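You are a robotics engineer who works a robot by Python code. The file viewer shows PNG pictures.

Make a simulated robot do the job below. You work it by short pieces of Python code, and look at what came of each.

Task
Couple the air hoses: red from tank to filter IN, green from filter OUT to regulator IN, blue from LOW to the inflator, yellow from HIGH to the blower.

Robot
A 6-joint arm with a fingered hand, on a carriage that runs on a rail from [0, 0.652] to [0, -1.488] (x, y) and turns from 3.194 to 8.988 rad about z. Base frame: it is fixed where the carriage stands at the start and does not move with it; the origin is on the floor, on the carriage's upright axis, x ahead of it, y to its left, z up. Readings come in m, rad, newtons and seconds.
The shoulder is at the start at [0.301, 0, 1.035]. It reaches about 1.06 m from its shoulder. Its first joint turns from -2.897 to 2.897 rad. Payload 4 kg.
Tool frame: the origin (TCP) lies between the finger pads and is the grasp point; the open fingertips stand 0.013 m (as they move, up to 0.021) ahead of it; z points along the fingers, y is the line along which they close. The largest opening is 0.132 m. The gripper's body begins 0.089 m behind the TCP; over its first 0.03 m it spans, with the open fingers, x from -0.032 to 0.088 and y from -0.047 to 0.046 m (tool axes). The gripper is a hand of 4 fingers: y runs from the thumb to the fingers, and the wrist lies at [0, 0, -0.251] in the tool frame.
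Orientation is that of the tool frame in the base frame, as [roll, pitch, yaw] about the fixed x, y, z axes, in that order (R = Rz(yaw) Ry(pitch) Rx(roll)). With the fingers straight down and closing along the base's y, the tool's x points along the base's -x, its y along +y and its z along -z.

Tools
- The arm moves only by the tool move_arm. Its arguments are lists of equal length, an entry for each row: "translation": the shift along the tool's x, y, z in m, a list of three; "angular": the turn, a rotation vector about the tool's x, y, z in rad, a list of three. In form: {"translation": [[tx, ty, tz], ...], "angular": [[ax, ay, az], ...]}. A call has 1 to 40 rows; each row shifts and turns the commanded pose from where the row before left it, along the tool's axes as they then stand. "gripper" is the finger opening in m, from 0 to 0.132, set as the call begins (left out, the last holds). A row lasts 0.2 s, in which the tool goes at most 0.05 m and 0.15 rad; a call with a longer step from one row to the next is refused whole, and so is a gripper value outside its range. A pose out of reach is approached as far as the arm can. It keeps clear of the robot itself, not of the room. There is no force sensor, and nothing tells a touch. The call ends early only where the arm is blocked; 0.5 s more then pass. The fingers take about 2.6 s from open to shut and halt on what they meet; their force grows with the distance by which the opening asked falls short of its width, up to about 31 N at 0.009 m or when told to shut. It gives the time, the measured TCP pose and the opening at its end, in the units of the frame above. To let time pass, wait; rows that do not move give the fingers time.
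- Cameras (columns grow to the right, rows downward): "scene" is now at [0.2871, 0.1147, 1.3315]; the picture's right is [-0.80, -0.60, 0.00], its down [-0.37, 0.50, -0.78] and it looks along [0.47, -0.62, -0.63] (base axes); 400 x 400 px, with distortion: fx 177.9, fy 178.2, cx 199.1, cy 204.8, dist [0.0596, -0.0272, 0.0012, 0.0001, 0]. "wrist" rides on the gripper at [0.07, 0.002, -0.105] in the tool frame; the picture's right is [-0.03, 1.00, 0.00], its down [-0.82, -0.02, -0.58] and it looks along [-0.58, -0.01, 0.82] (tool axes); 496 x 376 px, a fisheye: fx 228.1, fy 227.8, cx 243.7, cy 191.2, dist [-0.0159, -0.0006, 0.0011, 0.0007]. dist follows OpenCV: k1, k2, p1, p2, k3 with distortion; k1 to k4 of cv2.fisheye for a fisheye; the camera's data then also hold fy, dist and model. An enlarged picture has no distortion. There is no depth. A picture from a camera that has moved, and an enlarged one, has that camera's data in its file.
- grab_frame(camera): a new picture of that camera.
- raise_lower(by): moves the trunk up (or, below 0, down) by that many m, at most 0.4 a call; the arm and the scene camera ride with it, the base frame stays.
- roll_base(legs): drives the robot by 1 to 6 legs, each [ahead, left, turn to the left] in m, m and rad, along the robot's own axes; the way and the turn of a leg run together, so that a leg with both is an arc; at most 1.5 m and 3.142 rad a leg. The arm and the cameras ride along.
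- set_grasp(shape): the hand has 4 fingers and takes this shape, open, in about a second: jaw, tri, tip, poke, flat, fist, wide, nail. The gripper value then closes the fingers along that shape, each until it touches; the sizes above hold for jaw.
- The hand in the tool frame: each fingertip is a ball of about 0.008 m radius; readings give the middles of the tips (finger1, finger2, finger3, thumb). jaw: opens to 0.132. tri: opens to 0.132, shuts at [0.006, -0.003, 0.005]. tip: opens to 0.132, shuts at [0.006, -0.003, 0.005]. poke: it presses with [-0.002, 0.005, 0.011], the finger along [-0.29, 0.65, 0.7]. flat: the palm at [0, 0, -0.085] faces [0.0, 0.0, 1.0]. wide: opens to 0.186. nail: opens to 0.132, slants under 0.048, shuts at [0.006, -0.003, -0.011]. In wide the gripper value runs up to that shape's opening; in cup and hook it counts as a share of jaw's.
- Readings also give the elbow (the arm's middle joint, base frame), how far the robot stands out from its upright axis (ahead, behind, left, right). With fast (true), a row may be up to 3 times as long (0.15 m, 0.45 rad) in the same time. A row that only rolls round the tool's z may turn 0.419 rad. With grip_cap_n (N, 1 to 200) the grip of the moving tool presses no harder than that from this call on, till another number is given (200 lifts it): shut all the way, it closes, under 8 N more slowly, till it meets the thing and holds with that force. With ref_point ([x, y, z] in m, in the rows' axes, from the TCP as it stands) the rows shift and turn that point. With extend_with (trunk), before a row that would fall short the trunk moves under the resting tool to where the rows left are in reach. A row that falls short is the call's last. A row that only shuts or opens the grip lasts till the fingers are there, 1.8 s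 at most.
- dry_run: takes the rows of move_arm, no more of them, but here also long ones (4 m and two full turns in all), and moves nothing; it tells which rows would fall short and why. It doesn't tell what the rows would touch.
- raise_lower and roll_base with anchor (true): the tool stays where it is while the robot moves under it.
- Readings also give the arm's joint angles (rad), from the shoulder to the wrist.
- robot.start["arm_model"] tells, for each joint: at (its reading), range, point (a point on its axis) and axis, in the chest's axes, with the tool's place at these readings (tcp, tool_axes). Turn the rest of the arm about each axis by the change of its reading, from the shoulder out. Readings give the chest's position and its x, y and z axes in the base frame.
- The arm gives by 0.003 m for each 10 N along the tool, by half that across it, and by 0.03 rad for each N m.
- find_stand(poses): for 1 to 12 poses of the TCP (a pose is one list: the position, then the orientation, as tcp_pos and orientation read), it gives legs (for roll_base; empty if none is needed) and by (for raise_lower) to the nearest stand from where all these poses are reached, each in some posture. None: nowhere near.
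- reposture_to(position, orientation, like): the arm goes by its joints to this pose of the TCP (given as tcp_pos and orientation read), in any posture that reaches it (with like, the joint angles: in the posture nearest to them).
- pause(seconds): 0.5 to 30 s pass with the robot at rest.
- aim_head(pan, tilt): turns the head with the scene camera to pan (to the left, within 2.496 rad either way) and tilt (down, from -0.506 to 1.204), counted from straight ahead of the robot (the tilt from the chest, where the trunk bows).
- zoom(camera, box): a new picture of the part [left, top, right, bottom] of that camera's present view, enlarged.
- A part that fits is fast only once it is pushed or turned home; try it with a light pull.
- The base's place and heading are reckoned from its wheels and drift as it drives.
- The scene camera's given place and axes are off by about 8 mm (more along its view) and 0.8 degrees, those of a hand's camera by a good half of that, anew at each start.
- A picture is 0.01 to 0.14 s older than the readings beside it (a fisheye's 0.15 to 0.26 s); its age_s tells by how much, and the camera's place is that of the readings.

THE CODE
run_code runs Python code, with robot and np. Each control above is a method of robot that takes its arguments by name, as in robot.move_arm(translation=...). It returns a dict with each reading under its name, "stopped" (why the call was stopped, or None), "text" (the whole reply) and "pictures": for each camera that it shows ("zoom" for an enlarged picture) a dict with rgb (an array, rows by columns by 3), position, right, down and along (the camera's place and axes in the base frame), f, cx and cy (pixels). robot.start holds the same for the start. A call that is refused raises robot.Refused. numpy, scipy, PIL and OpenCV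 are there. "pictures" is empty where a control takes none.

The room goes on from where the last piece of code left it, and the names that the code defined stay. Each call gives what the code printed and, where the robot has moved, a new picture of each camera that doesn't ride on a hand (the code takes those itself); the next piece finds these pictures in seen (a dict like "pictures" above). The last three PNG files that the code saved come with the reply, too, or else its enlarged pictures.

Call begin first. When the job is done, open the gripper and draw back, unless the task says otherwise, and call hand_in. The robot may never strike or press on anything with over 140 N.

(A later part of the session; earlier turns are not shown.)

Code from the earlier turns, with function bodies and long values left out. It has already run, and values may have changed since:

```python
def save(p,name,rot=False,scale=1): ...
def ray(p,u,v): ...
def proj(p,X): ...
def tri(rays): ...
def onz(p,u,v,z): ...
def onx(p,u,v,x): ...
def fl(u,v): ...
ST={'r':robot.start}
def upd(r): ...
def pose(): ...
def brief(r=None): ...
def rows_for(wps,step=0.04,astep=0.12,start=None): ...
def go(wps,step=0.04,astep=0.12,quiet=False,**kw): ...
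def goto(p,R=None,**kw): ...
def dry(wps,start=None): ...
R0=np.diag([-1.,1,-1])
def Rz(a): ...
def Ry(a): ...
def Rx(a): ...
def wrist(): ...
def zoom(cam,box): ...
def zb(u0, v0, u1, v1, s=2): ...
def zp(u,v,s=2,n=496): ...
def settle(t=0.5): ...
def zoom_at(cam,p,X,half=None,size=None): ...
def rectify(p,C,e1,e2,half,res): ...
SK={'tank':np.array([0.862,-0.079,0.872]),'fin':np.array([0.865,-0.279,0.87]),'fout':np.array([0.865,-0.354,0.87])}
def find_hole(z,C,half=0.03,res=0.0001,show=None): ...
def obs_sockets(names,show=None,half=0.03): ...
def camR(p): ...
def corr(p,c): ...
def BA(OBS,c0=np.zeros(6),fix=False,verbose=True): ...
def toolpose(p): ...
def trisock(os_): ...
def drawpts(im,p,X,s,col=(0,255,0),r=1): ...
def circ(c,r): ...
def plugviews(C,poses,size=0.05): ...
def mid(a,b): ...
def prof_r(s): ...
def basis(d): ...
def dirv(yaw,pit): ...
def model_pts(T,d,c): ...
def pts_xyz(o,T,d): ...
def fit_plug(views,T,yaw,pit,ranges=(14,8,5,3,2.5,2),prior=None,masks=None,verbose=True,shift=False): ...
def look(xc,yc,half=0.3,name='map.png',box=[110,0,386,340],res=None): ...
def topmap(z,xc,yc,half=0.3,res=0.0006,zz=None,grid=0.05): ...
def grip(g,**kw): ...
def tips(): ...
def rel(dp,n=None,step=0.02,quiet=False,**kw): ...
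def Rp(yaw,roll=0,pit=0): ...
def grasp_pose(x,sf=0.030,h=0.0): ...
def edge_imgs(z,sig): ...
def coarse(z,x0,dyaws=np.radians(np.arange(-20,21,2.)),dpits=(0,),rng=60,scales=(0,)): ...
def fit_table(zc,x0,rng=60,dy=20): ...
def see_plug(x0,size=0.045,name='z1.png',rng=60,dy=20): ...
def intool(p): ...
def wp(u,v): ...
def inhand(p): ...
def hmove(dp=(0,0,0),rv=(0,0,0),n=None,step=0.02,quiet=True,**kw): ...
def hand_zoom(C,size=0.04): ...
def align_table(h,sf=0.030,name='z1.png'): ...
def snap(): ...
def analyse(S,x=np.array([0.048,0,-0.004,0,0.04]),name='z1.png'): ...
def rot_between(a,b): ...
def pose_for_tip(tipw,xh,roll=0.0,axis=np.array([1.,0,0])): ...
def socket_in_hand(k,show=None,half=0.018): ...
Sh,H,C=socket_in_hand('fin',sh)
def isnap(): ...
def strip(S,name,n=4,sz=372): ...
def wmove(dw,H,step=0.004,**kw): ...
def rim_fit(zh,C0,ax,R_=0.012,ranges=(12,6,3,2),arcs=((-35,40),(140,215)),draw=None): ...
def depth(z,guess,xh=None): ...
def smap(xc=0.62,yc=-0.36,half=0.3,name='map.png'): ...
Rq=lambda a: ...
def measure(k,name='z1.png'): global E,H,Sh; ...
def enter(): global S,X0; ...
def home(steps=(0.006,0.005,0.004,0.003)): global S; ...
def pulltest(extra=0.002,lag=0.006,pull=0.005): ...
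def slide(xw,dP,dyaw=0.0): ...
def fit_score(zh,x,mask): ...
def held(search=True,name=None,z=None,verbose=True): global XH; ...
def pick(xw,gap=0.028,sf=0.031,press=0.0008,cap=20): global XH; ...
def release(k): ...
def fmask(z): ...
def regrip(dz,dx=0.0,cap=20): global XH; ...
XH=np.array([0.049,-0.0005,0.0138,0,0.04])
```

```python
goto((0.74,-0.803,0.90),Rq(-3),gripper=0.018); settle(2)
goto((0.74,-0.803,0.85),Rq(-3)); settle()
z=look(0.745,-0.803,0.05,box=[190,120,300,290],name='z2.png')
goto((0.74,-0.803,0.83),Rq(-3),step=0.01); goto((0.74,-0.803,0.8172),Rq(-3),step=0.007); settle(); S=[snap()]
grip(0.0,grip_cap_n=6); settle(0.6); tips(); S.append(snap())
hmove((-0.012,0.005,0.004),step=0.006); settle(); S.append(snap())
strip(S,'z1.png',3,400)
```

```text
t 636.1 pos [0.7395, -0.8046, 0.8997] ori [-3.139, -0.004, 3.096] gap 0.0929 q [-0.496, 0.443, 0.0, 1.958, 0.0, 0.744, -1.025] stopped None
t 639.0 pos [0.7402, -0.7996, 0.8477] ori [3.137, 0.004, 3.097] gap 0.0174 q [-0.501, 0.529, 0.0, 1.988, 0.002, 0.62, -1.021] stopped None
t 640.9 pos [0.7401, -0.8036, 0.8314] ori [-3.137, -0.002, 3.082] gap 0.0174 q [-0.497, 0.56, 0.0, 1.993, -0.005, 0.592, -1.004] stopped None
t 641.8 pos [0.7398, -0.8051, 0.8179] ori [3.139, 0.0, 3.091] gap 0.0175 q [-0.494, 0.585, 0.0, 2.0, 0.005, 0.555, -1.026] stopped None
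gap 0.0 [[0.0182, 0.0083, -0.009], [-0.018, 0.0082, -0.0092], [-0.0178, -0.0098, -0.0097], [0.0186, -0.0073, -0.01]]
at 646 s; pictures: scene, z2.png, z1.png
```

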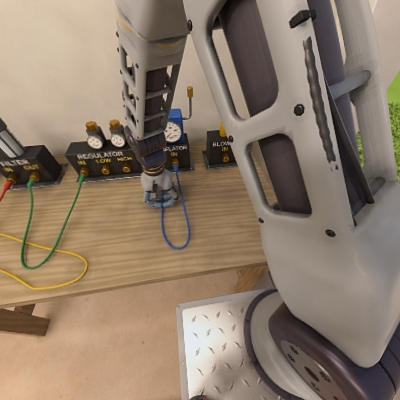

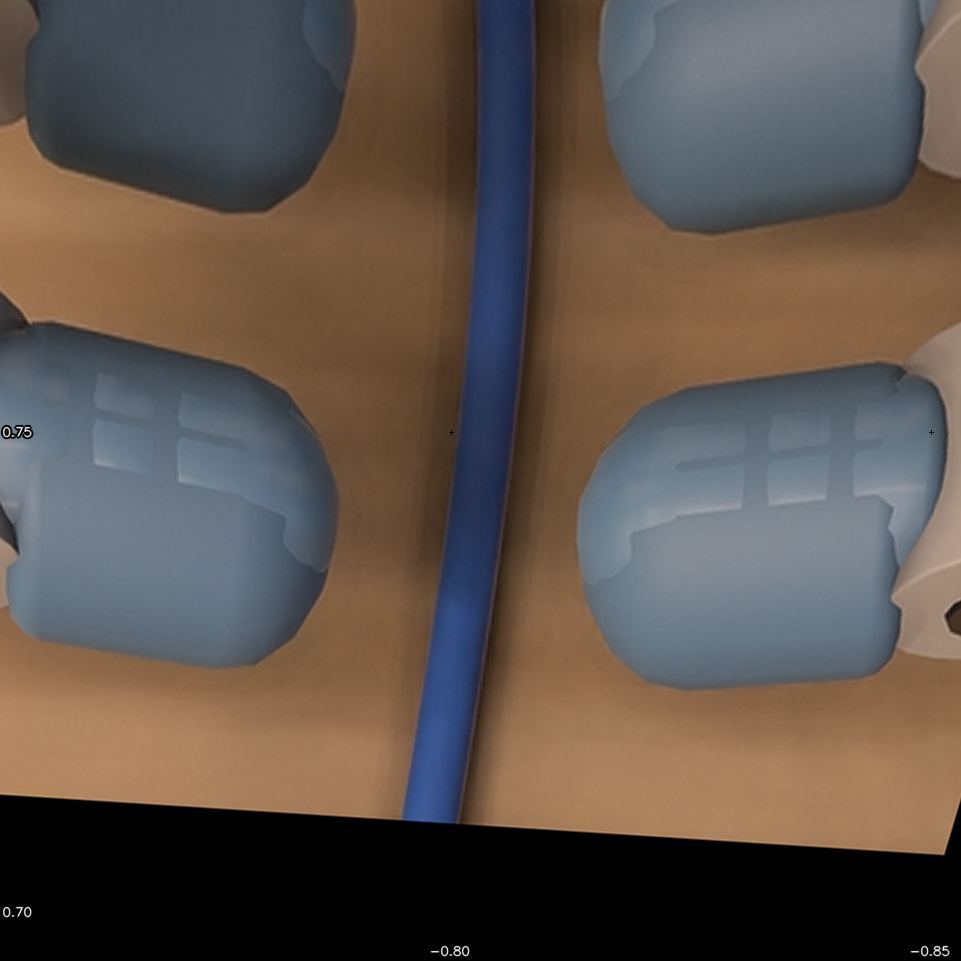

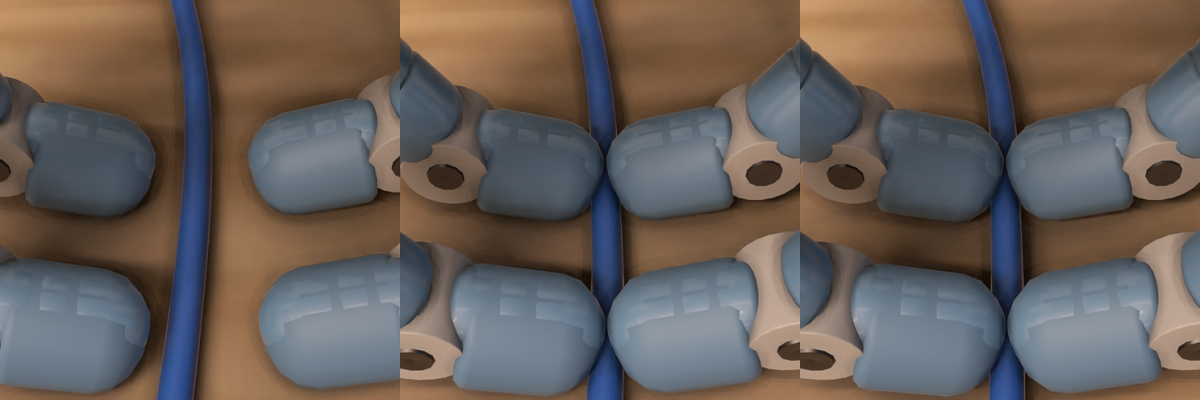

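```python
go([((0.705,-0.775,0.822),Rq(0)),((0.68,-0.72,0.822),Rq(14))],step=0.01,astep=0.05); 
rel((0,0,-0.003),quiet=True); settle(); grip(0.02); settle(1)
hmove((0,0,0.05),step=0.015)
goto((0.68,-0.70,0.98),R0,gripper=0.132); settle(1.5)
z=look(0.71,-0.70,0.2)
```

```text
t 648.8 pos [0.6815, -0.7187, 0.8226] ori [-3.141, -0.005, -2.896] gap 0.0 q [-0.7, 0.576, 0.0, 1.997, 0.005, 0.572, -1.117] stopped None
t 654.3 pos [0.679, -0.7008, 0.9792] ori [3.14, 0.006, -3.14] gap 0.094 q [-0.735, 0.347, 0.0, 1.855, -0.005, 0.934, -0.829] stopped None
at 656 s; pictures: scene, map.png
```

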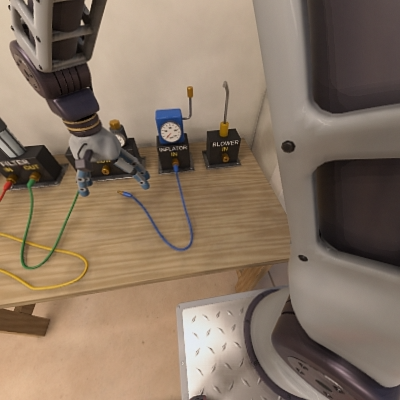

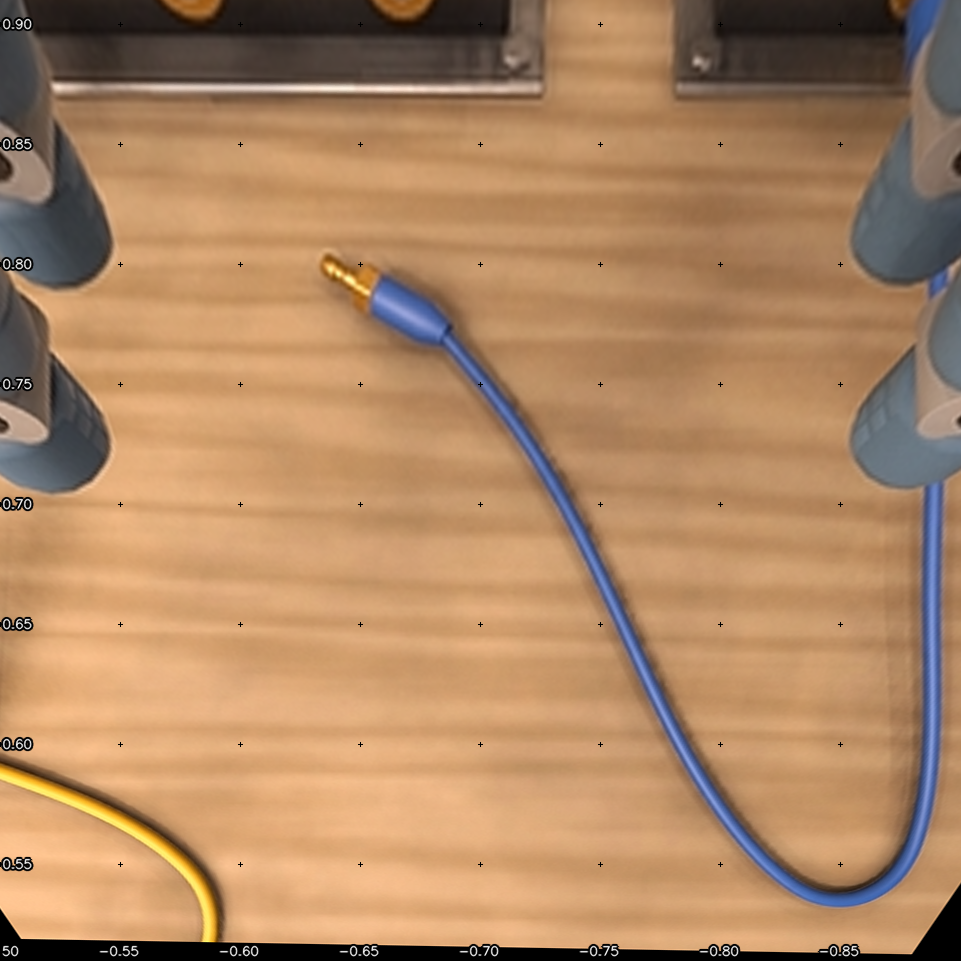

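```python
xb2=np.array([0.798,-0.634,0.831,np.radians(61),0.04])
goto((0.72,-0.69,0.95),Rq(40),gripper=0.028); settle(2)
P,R=grasp_pose(xb2,h=0.045); goto(P,R)
xb2,z,w=see_plug(xb2,rng=90,name='z2.png'); save(w,'w.png',True,1)
def pick(xw,gap=0.028,sf=0.031,cap=20,pb=0.02):
    global XH
    P,R=grasp_pose(xw,sf); P[2]=0.845
    goto(P,R,gripper=gap,quiet=True)
    x,P=align_table(0.010,sf,name='z3.png')
    zf=x[2]-sf*np.sin(x[4]); print('offset',P,'z at front pair',zf,'tcp',ST['r']['tcp_pos'])
    assert np.abs(P[:2]).max()<0.006 and abs(x[3])<0.1
    dz=zf-0.0127-0.0003
    if abs(ST['r']['tcp_pos'][2]+dz-0.8175)>0.003: print('height doubtful'); dz=0.8175-ST['r']['tcp_pos'][2]
    hmove((P[0]+0.011*pb,P[1],0),(0,-pb,x[3]))
    hmove(Ry(pb)@np.array([0,0,dz]),step=0.007,quiet=False); settle(); S=[snap()]
    grip(0.0,grip_cap_n=5); settle(0.8); S.append(snap())
    hmove((0,0,0.014),step=0.007); settle(); S.append(snap())
    grip(0.0,grip_cap_n=cap); settle(0.6); S.append(snap())
    analyse(S,np.array([sf+0.018,0,0.0132,0,0.03]))
    XH=np.array([sf+0.018,-0.0005,0.0148,0,0.05]); held(z=S[-1])
```

```text
t 658.0 pos [0.7177, -0.6908, 0.9508] ori [3.141, -0.006, -2.447] gap 0.0556 q [-0.696, 0.464, 0.0, 1.756, 0.003, 0.929, -1.566] stopped None
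t 661.3 pos [0.7762, -0.6784, 0.8781] ori [-3.14, 0.001, -2.074] gap 0.0287 q [-0.653, 0.656, 0.0, 1.632, -0.003, 0.853, -1.976] stopped None
coarse [ 0.7985 -0.6377  0.8315  1.0647  0.04  ] 7.023858279098857
tip [ 0.7989 -0.6377  0.831 ] yaw,pit deg [60.46  2.1 ] sd mm [0.05 0.09 0.14] [0.04 0.19] n [101] mad px 0.24 shift [ 0. -0.]
at 662 s; pictures: scene, z2.png, w.png
```

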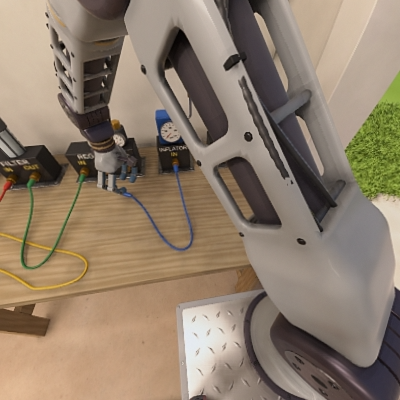

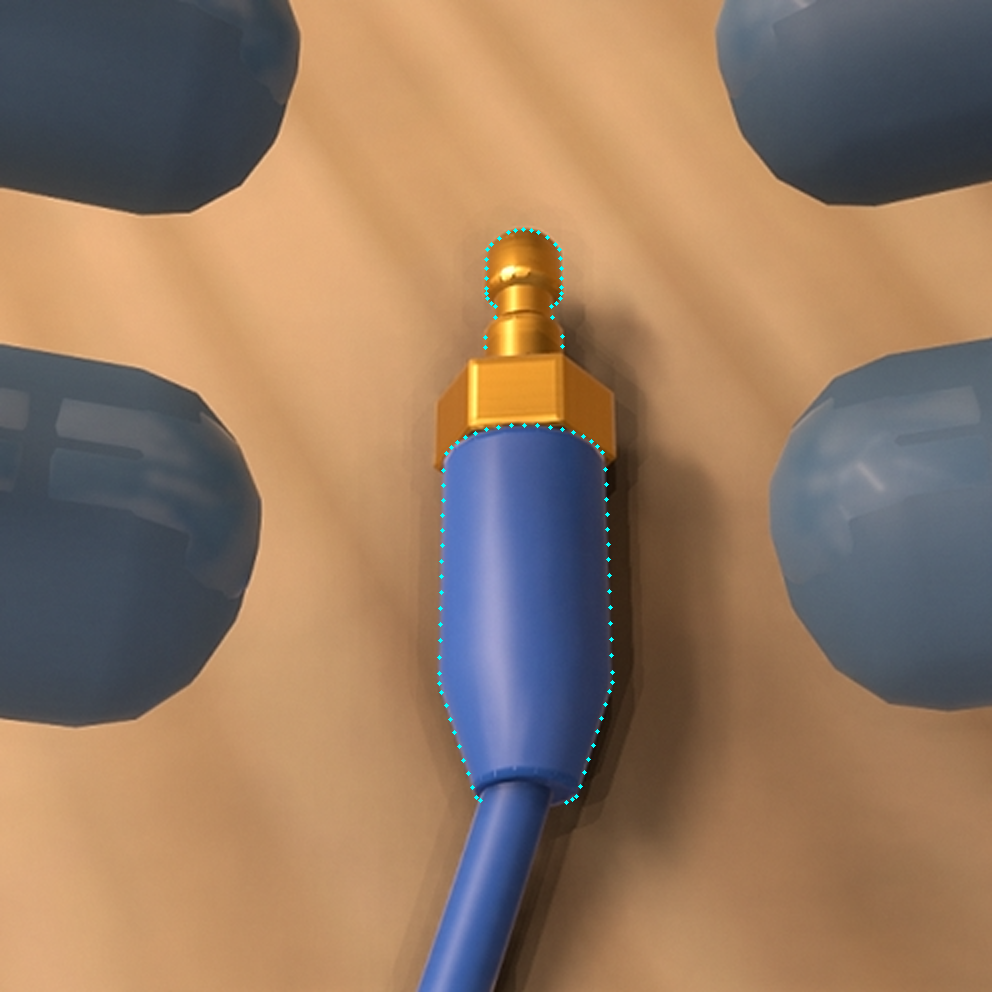

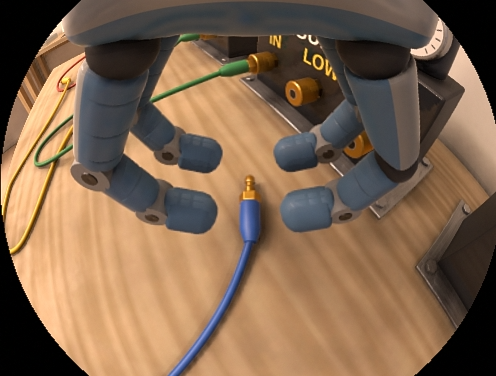

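```python
pick(xb2)
```

```text
tip [ 0.048  -0.0023 -0.015 ] yaw,pit deg [-0.01  2.38] sd mm [0.1  0.03 0.11] [0.04 0.16] n [95] mad px 0.25 shift [-0. -0.]
offset [-0.001  -0.0023 -0.015 ] z at front pair -0.01627211130376519 tcp [0.7757, -0.6778, 0.8461]
t 664.8 pos [0.7776, -0.6799, 0.8186] ori [3.138, 0.021, -2.084] gap 0.0287 q [-0.642, 0.737, 0.0, 1.676, 0.019, 0.712, -1.993] stopped None
t 665.3 tip [48.5729  1.3266 12.4254] yaw/pit [-0.1  0.7] at front pair s,y,z [30.6  1.4 12.1] gaps f/r [27.9 27.3] z [-11.2 -11.2 -11.  -10.8] tcpz 0.8169
t 667.0 tip [48.8308  0.7914 15.193 ] yaw/pit [2.6 5.5] at front pair s,y,z [31.  -0.6 12.2] gaps f/r [13.   3.4] z [ -9.8 -11.  -11.4  -9.6] tcpz 0.8185
t 668.4 tip [48.9661  1.2244 15.0652] yaw/pit [3.3 4.1] at front pair s,y,z [31.1 -0.5 12.9] gaps f/r [13.   2.6] z [ -9.8 -11.  -11.4 -10.2] tcpz 0.8304
t 669.7 tip [48.8602  0.5807 16.3437] yaw/pit [3.  4.9] at front pair s,y,z [31.  -1.  13.7] gaps f/r [ 9.3 -0.4] z [-10.8 -12.1 -10.9 -10.7] tcpz 0.8303
held tip mm [47.3813  0.4118 13.5911] yaw/pit [ 2.67 -2.35] scores [np.float64(7.19), np.float64(6.94), np.float64(5.06)]
at 670 s; pictures: scene, z3.png, z1.png
```

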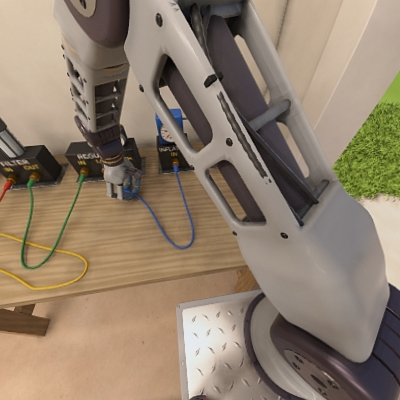

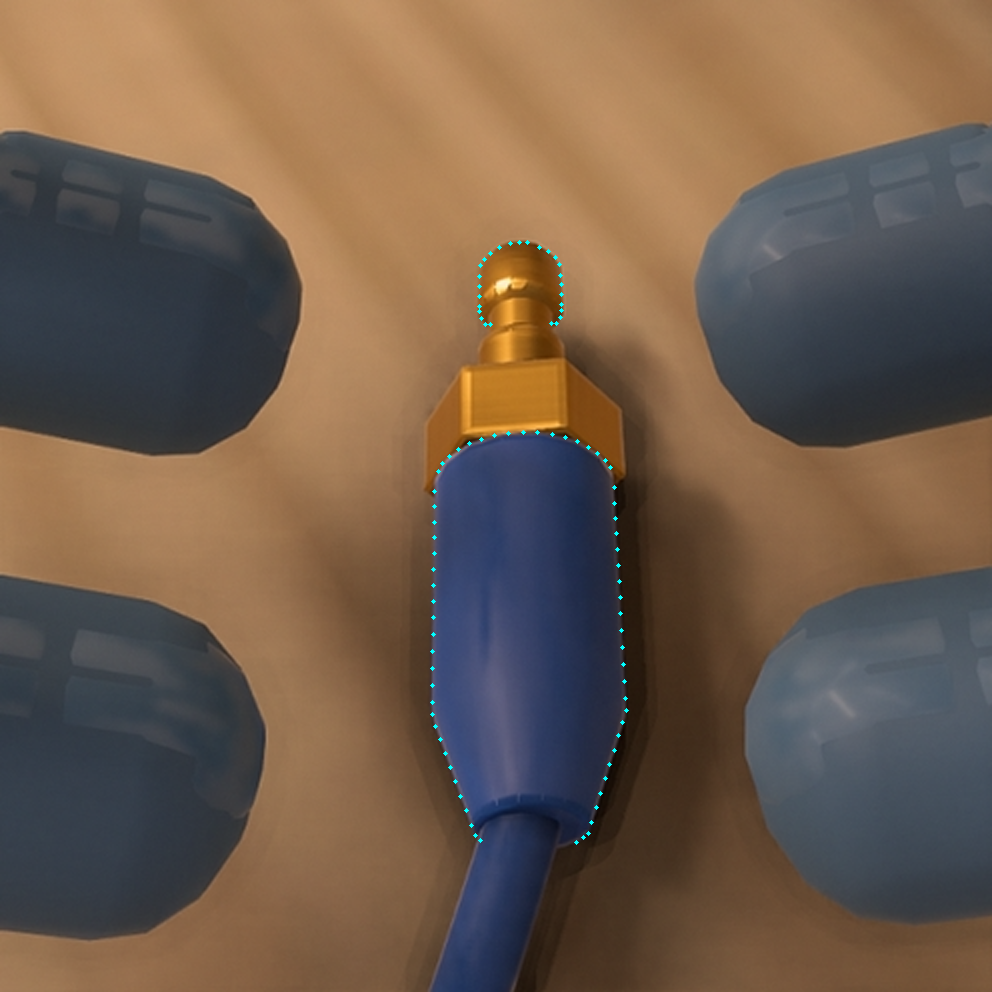

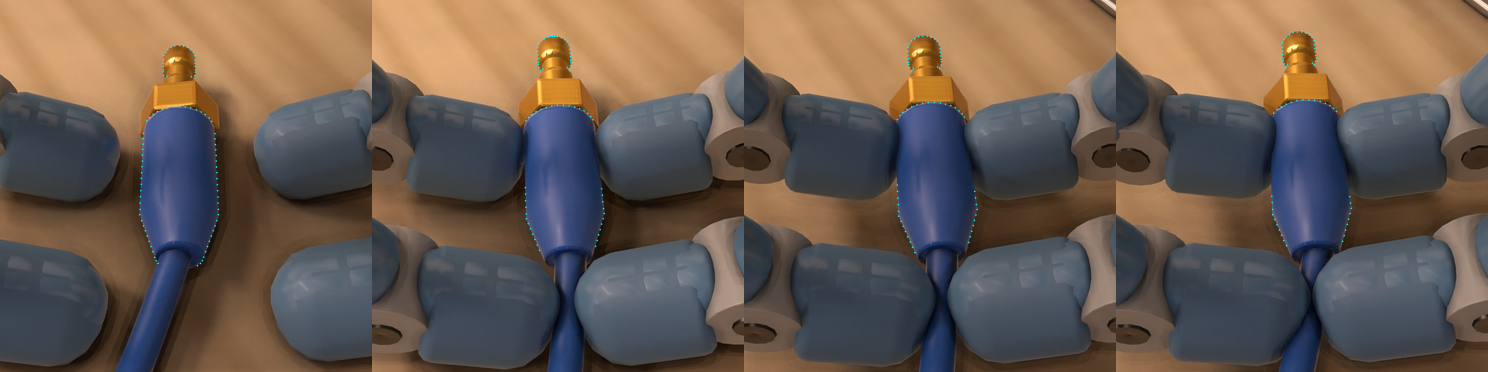

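```python
XH=np.array([0.04886,0.0006,0.0163,np.radians(3),np.radians(4.9)]); held()
hmove((0,0,0.028),step=0.008)
P,R=pose_for_tip(SK['low']-[0.025,0,0],XH)
go([((0.765,-0.64,0.885),Rq(35)),(P+[-0.018,-0.012,0.012],Rq(10)),(P-[0.008,0,0],R),(P,R)],step=0.015,astep=0.06)
measure('low'); save(wrist(),'w.png',True,2)
```

```text
held tip mm [48.8269  0.5832 16.3676] yaw/pit [2.97 4.94] scores [np.float64(7.71), np.float64(7.18), np.float64(6.94)]
t 675.4 pos [0.7939, -0.5968, 0.859] ori [-3.141, -0.087, 3.093] gap 0.0039 q [-0.71, 0.852, 0.0, 1.304, 0.068, 1.051, -0.843] stopped None
held tip mm [50.038   0.6387 15.7297] yaw/pit [2.83 5.81] scores [np.float64(7.64), np.float64(7.03), np.float64(7.03)]
low world by size [ 0.8668 -0.5974  0.8714] rms 0.063 | tool [ 0.7927 -0.5956  0.8596] hand rot deg [ 0.08  4.9  -2.6 ]
bore - tip (world axes) mm [22.9213 -0.1733  0.3745] plug dir [0.9999 0.0038 0.016 ]
at 676 s; pictures: scene, z1.png, w.png
```

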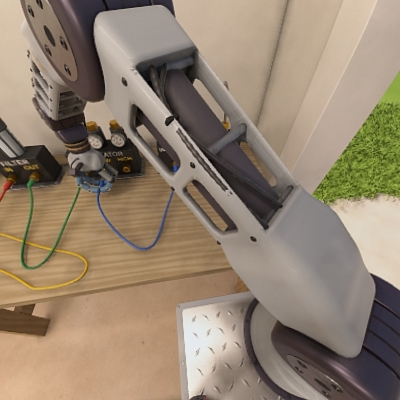

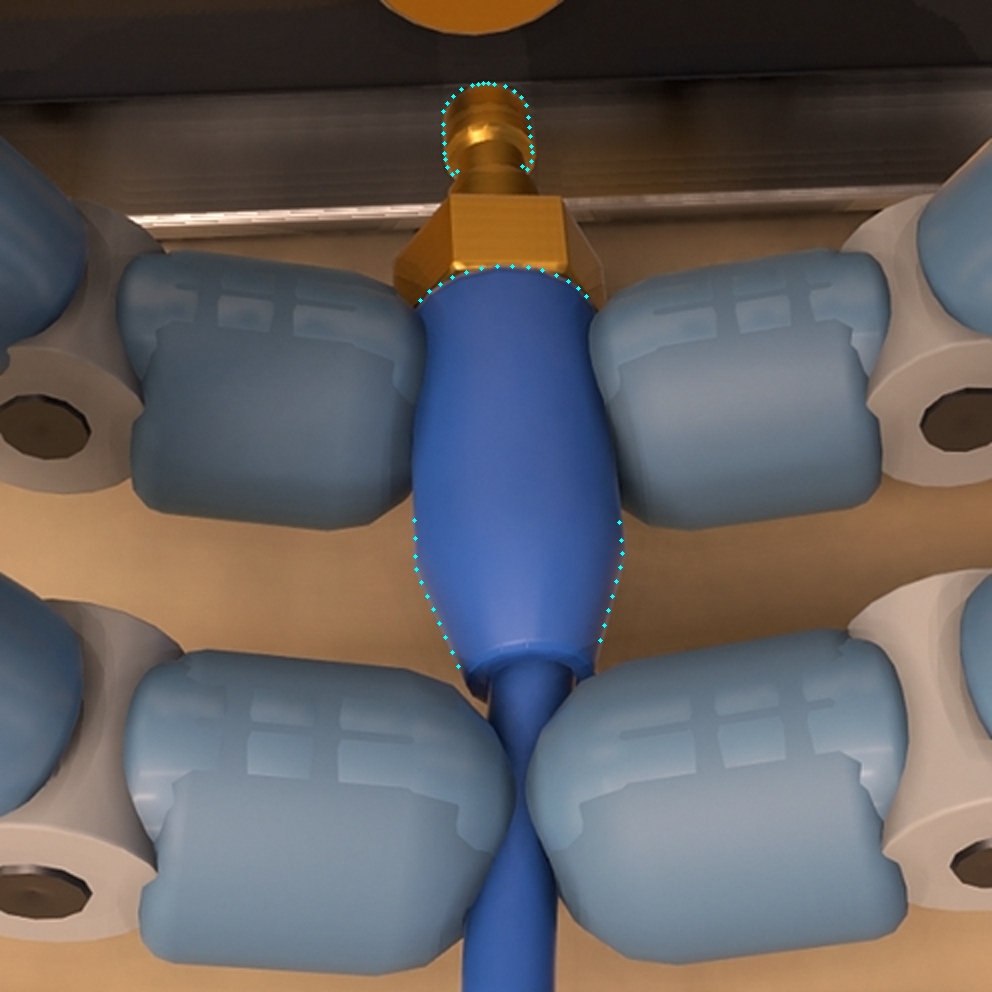

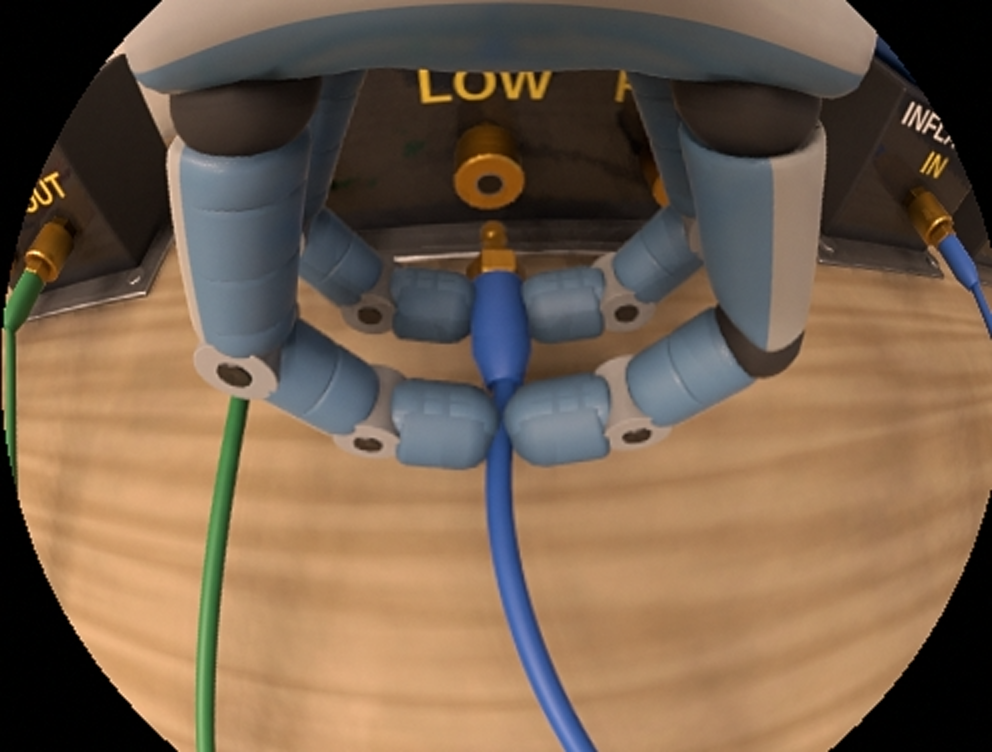

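```python
enter()
```

```text
[0.0186 0.     0.001 ]
[ 0.0207 -0.0013  0.0004]
[ 0.0249 -0.0016  0.0008]
[ 0.0285 -0.0019  0.0003]
at 681 s; pictures: scene, z1.png
```

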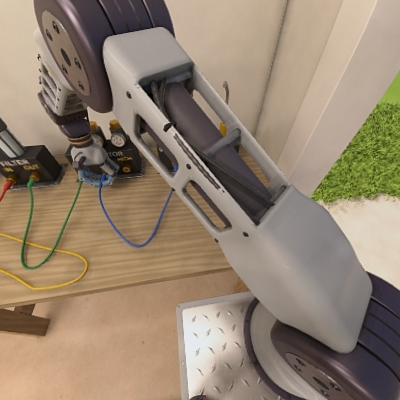

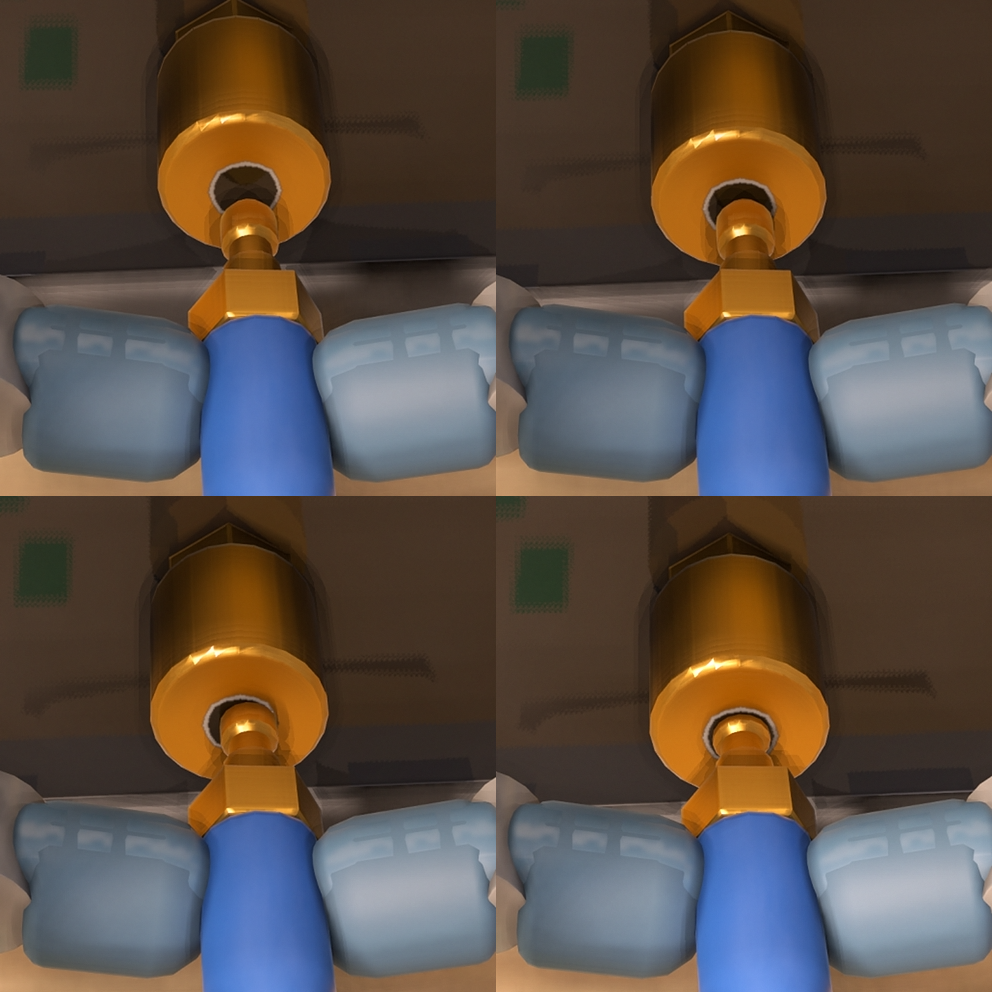

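```python
wmove((0,0.0008,0),H); home()
```

```text
[0.0338 0.001  0.0006] depth by readings 10.9
[0.0366 0.0002 0.0007] depth by readings 13.7
[0.0408 0.0007 0.0001] depth by readings 17.9
[0.0423 0.0005 0.0002] depth by readings 19.4
at 687 s; pictures: scene, z1.png
```

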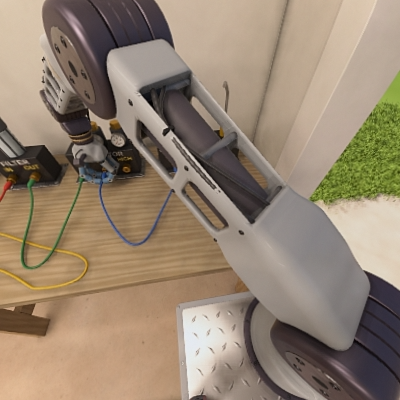

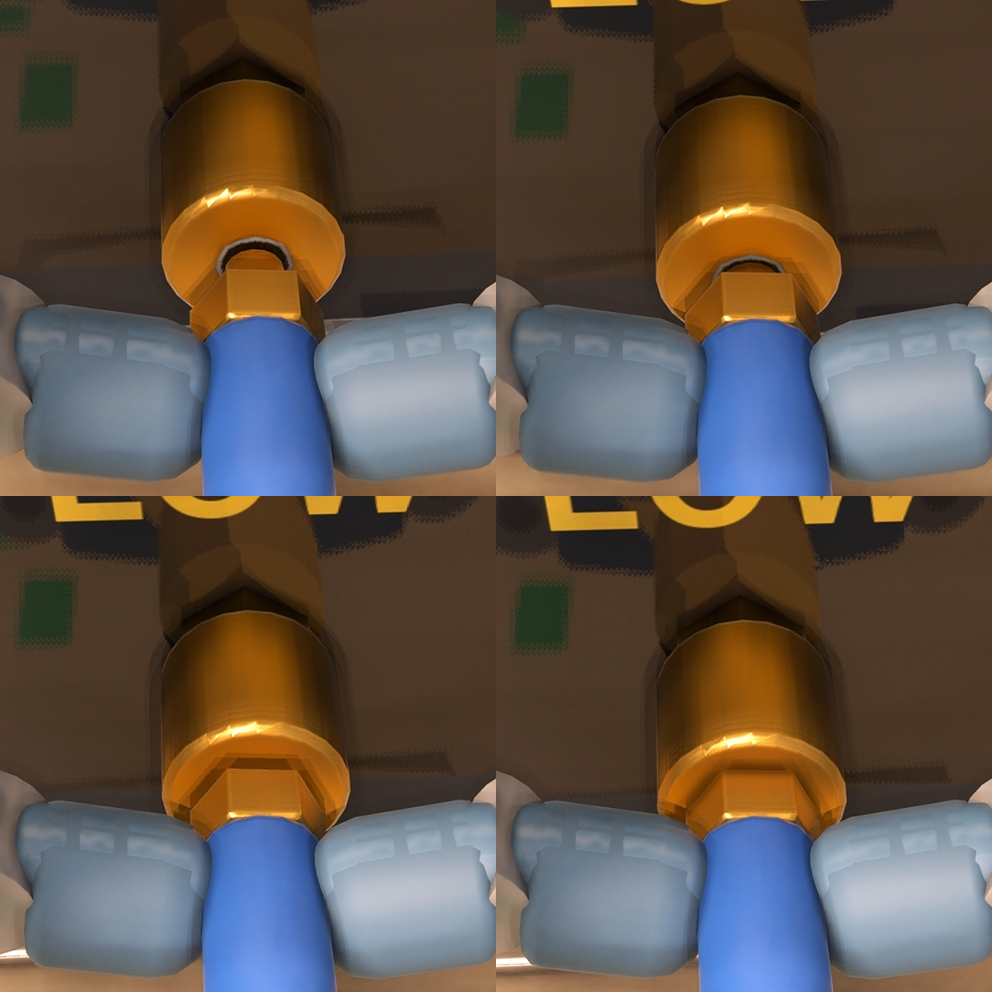

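```python
pulltest(lag=0.007)
```

```text
push depth by readings 19.8
eased depth by readings 18.5
pull depth by readings 18.0
eased depth by readings 18.6
at 693 s; pictures: scene, z1.png
```

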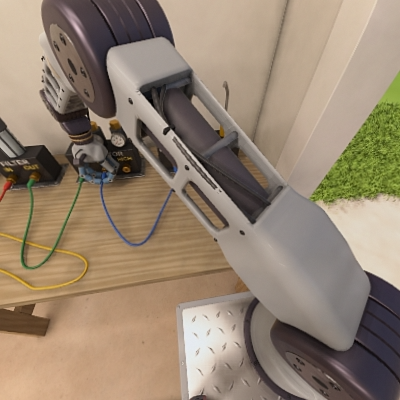

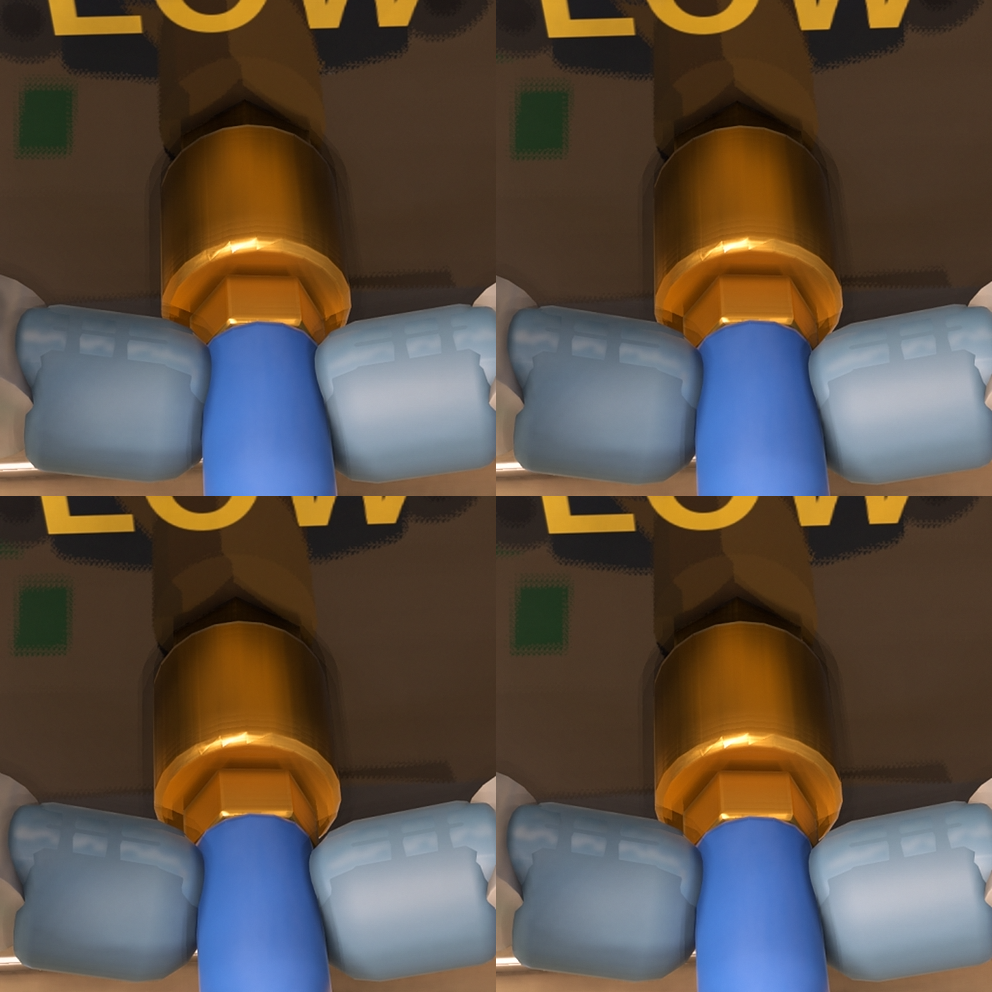

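```python
release('low')
goto((0.62,-0.72,1.12),R0,gripper=0.132)
settle(); z=look(0.68,-0.72,0.33,name='z2.png')
r=upd(robot.roll_base(legs=[[0,0.28,0]])); print(r['robot x, y, heading'],r['tcp_pos'])
goto((0.60,-0.38,1.12),R0)
z=look(0.66,-0.38,0.33)
```

```text
[0.8352, -0.5969, 0.8602]
t 696.9 pos [0.7618, -0.5999, 0.9308] ori [-3.132, 0.007, 3.135] gap 0.0275 q [-0.766, 0.677, 0.0, 1.431, -0.012, 1.033, -0.785] stopped None
t 699.2 pos [0.6176, -0.722, 1.1194] ori [3.141, 0.004, -3.141] gap 0.1262 q [-0.787, 0.099, 0.0, 1.799, -0.002, 1.239, -0.78] stopped None
[0.0001, -0.7658, 0.01] [0.6197, -0.4448, 1.118]
t 703.6 pos [0.5988, -0.3801, 1.1215] ori [3.141, 0.004, -3.141] gap 0.1321 q [-0.908, 0.18, 0.0, 1.689, -0.002, 1.271, -0.66] stopped None
at 704 s; pictures: scene, z1.png, z2.png, map.png
```

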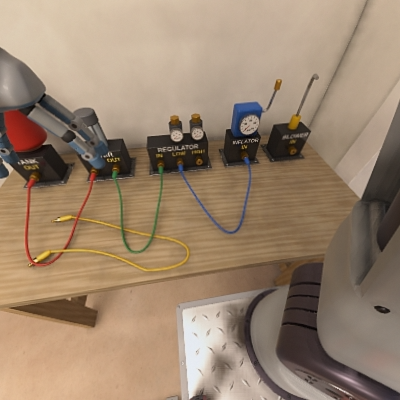

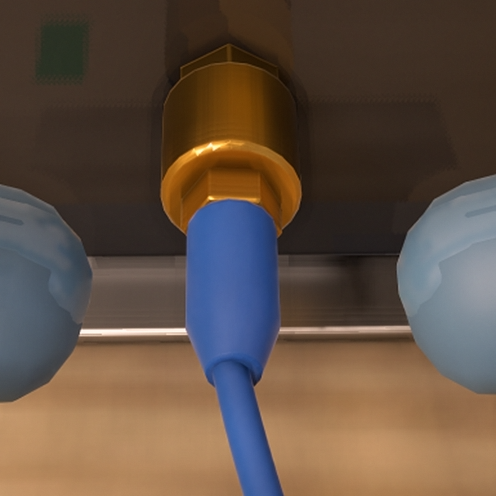

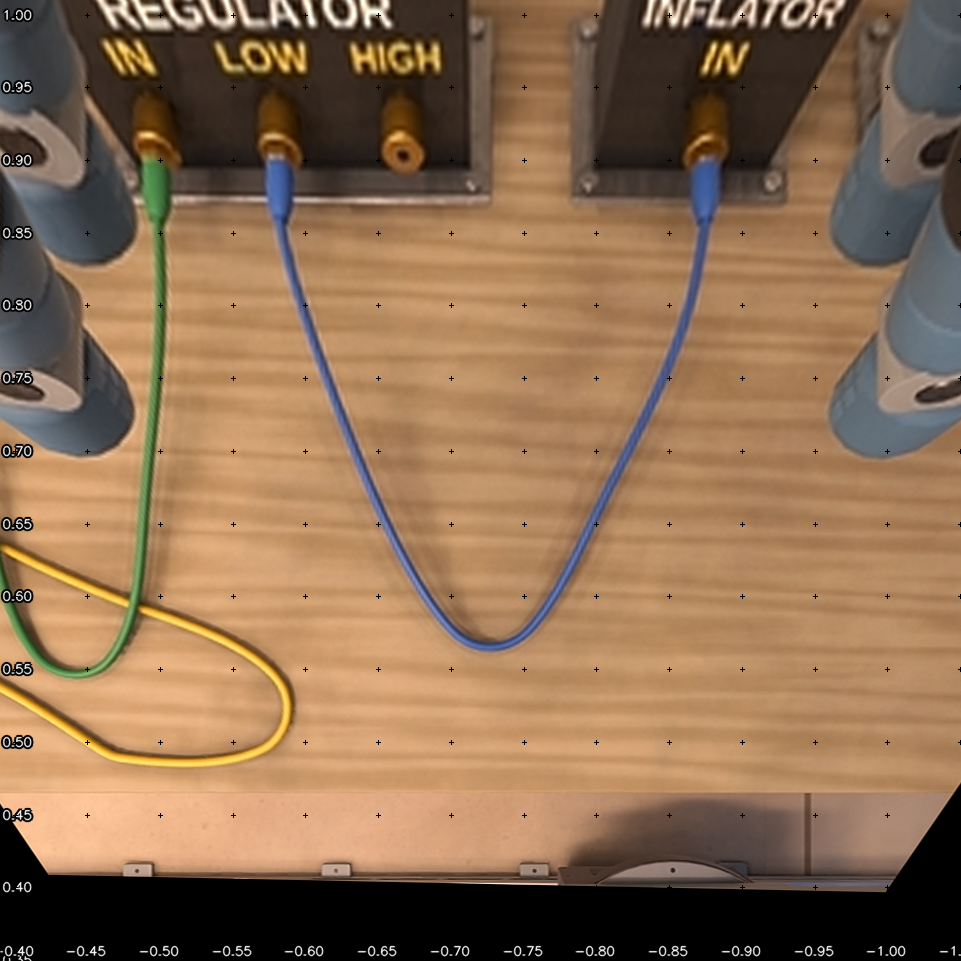

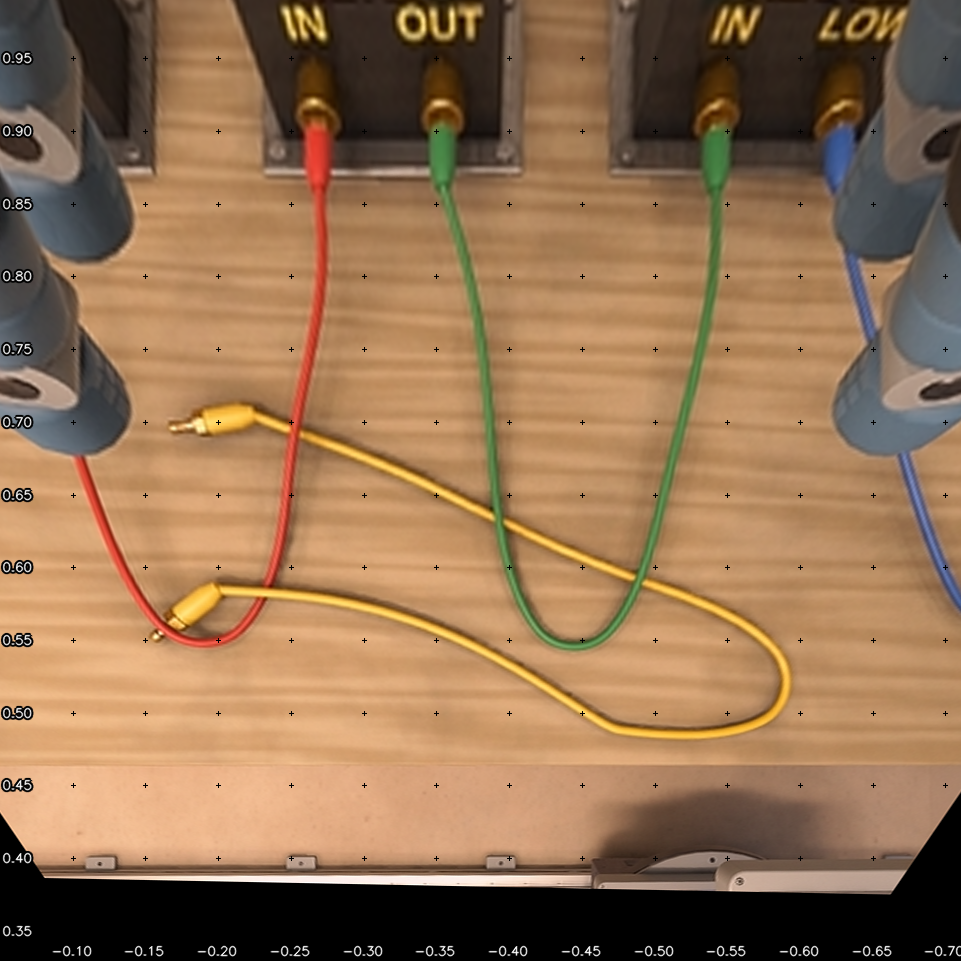

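```python
goto((0.60,-0.40,1.05),R0,gripper=0.02)
r=upd(robot.roll_base(legs=[[0,-0.215,0]])); print(r['robot x, y, heading'],r['tcp_pos'])
goto((0.53,-0.59,0.90),R0); settle(1)
goto((0.525,-0.59,0.86),R0)
z=look(0.525,-0.585,0.06,box=[170,110,320,330])
```

```text
t 705.1 pos [0.599, -0.4022, 1.05] ori [3.141, 0.002, -3.141] gap 0.0947 q [-0.88, 0.19, 0.0, 1.874, -0.002, 1.075, -0.688] stopped None
[-0.0008, -0.9813, 0.007] [0.6006, -0.6172, 1.0493]
t 709.4 pos [0.5319, -0.5875, 0.8993] ori [3.141, 0.002, 3.141] gap 0.0195 q [-1.038, 0.36, 0.0, 2.1, -0.002, 0.681, -0.527] stopped None
t 711.1 pos [0.5229, -0.5896, 0.8602] ori [-3.14, 0.002, 3.141] gap 0.0195 q [-1.052, 0.424, 0.0, 2.142, -0.003, 0.574, -0.511] stopped None
at 712 s; pictures: scene, map.png
```

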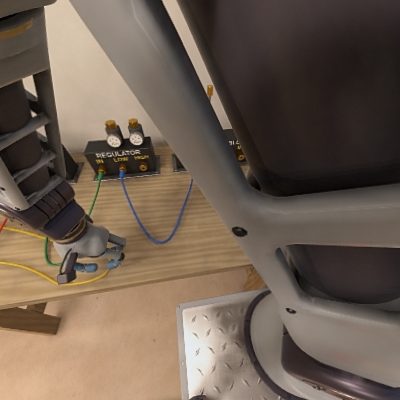

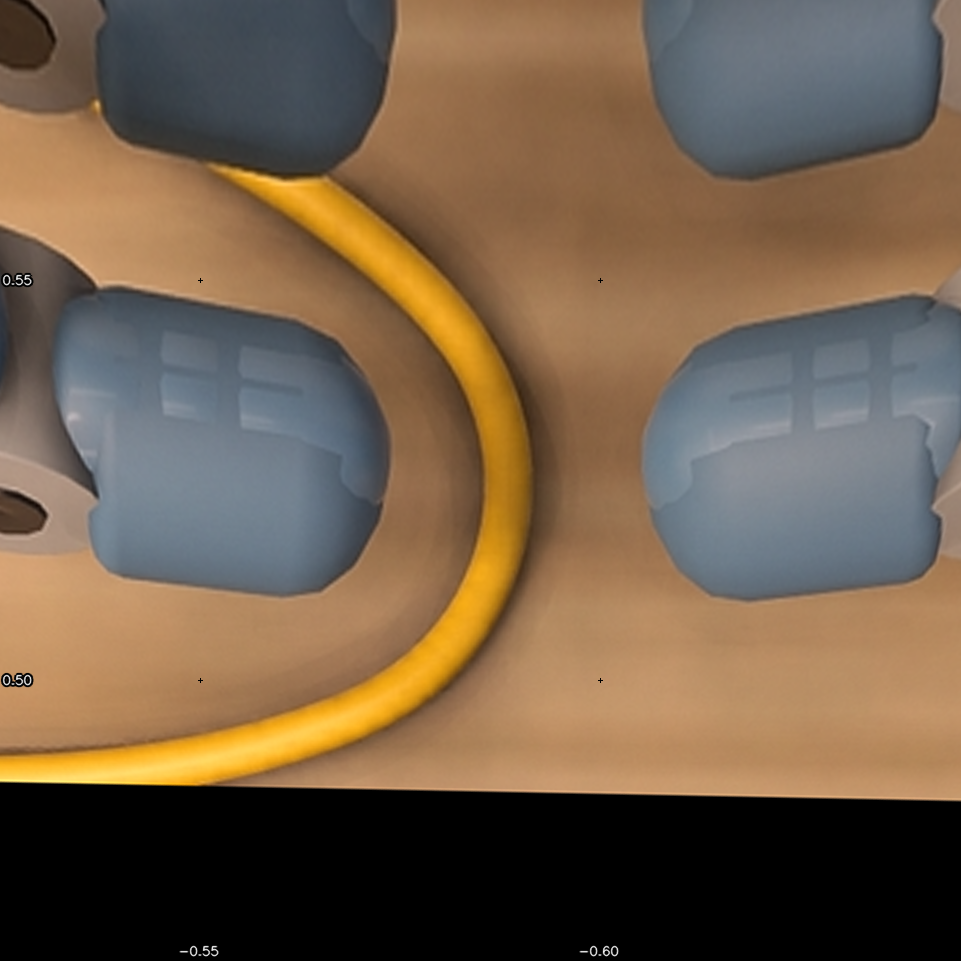

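```python
goto((0.528,-0.583,0.832),R0,step=0.01,gripper=0.024); goto((0.528,-0.583,0.8168),R0,step=0.007); settle(); S=[snap()]
grip(0.0,grip_cap_n=8); settle(0.6); tips(); S.append(snap())
hmove((0.003,-0.008,0.008),step=0.005); settle(); tips(); S.append(snap())
grip(0.0,grip_cap_n=14); hmove((0.008,-0.02,0.012),step=0.008); settle(1); tips(); S.append(snap())
strip(S,'z1.png',4,372)
```

```text
t 712.6 pos [0.5278, -0.5853, 0.8324] ori [-3.14, 0.002, 3.141] gap 0.023 q [-1.051, 0.49, 0.0, 2.133, -0.003, 0.518, -0.515] stopped None
t 713.6 pos [0.5276, -0.5824, 0.8174] ori [3.14, -0.008, -3.141] gap 0.0232 q [-1.047, 0.525, 0.0, 2.128, 0.014, 0.489, -0.532] stopped None
gap 0.002 [[0.0186, 0.0099, -0.0099], [-0.0179, 0.0099, -0.0103], [-0.0183, -0.0113, -0.0103], [0.0178, -0.0098, -0.0096]]
gap 0.0017 [[0.018, 0.0086, -0.0111], [-0.0176, 0.0092, -0.0105], [-0.0178, -0.0095, -0.0097], [0.0188, -0.0097, -0.0098]]
gap 0.0001 [[0.0182, 0.0064, -0.0109], [-0.0176, 0.0092, -0.0105], [-0.0174, -0.0082, -0.0112], [0.0193, -0.0081, -0.0109]]
at 720 s; pictures: scene, z1.png
```

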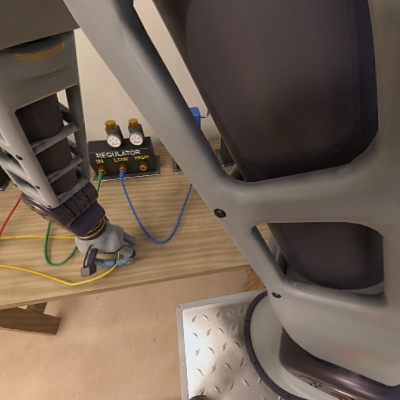

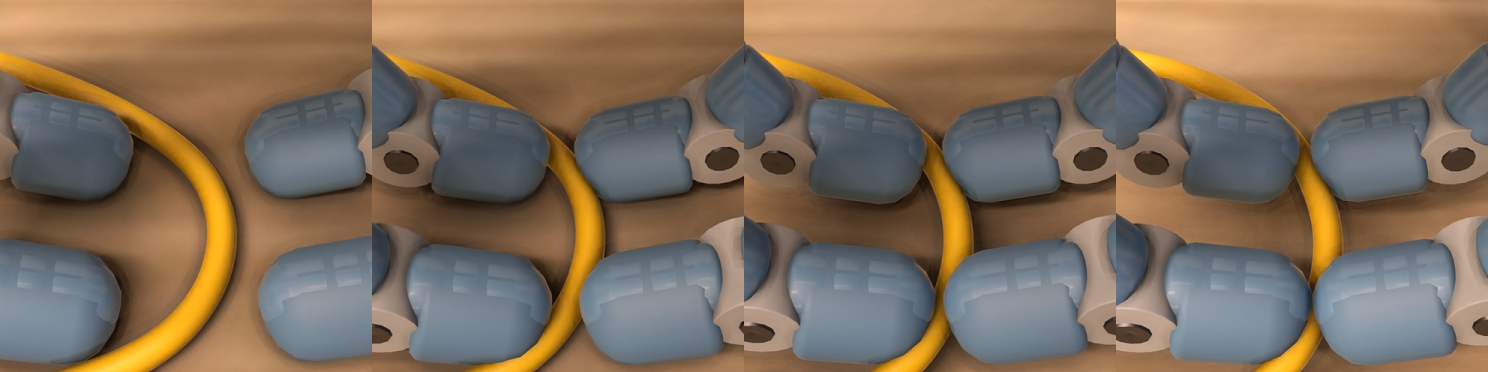

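```python
upd(robot.aim_head(pan=0.45,tilt=0.85))
goto((0.585,-0.72,0.875),R0,step=0.008); settle(1); tips()
za=zoom('scene',[20,100,260,320]); save(za,'z1.png',False,2); save(wrist(),'w.png',True,2)
```

```text
t 725.2 pos [0.584, -0.7191, 0.876] ori [3.141, 0.003, -3.139] gap 0.0 q [-0.742, 0.29, 0.0, 2.32, -0.003, 0.531, -0.824] stopped None
gap 0.0 [[0.0182, 0.0064, -0.0109], [-0.0176, 0.0092, -0.0105], [-0.0174, -0.0082, -0.0112], [0.019, -0.0094, -0.0106]]
at 727 s; pictures: scene, z1.png, w.png
```

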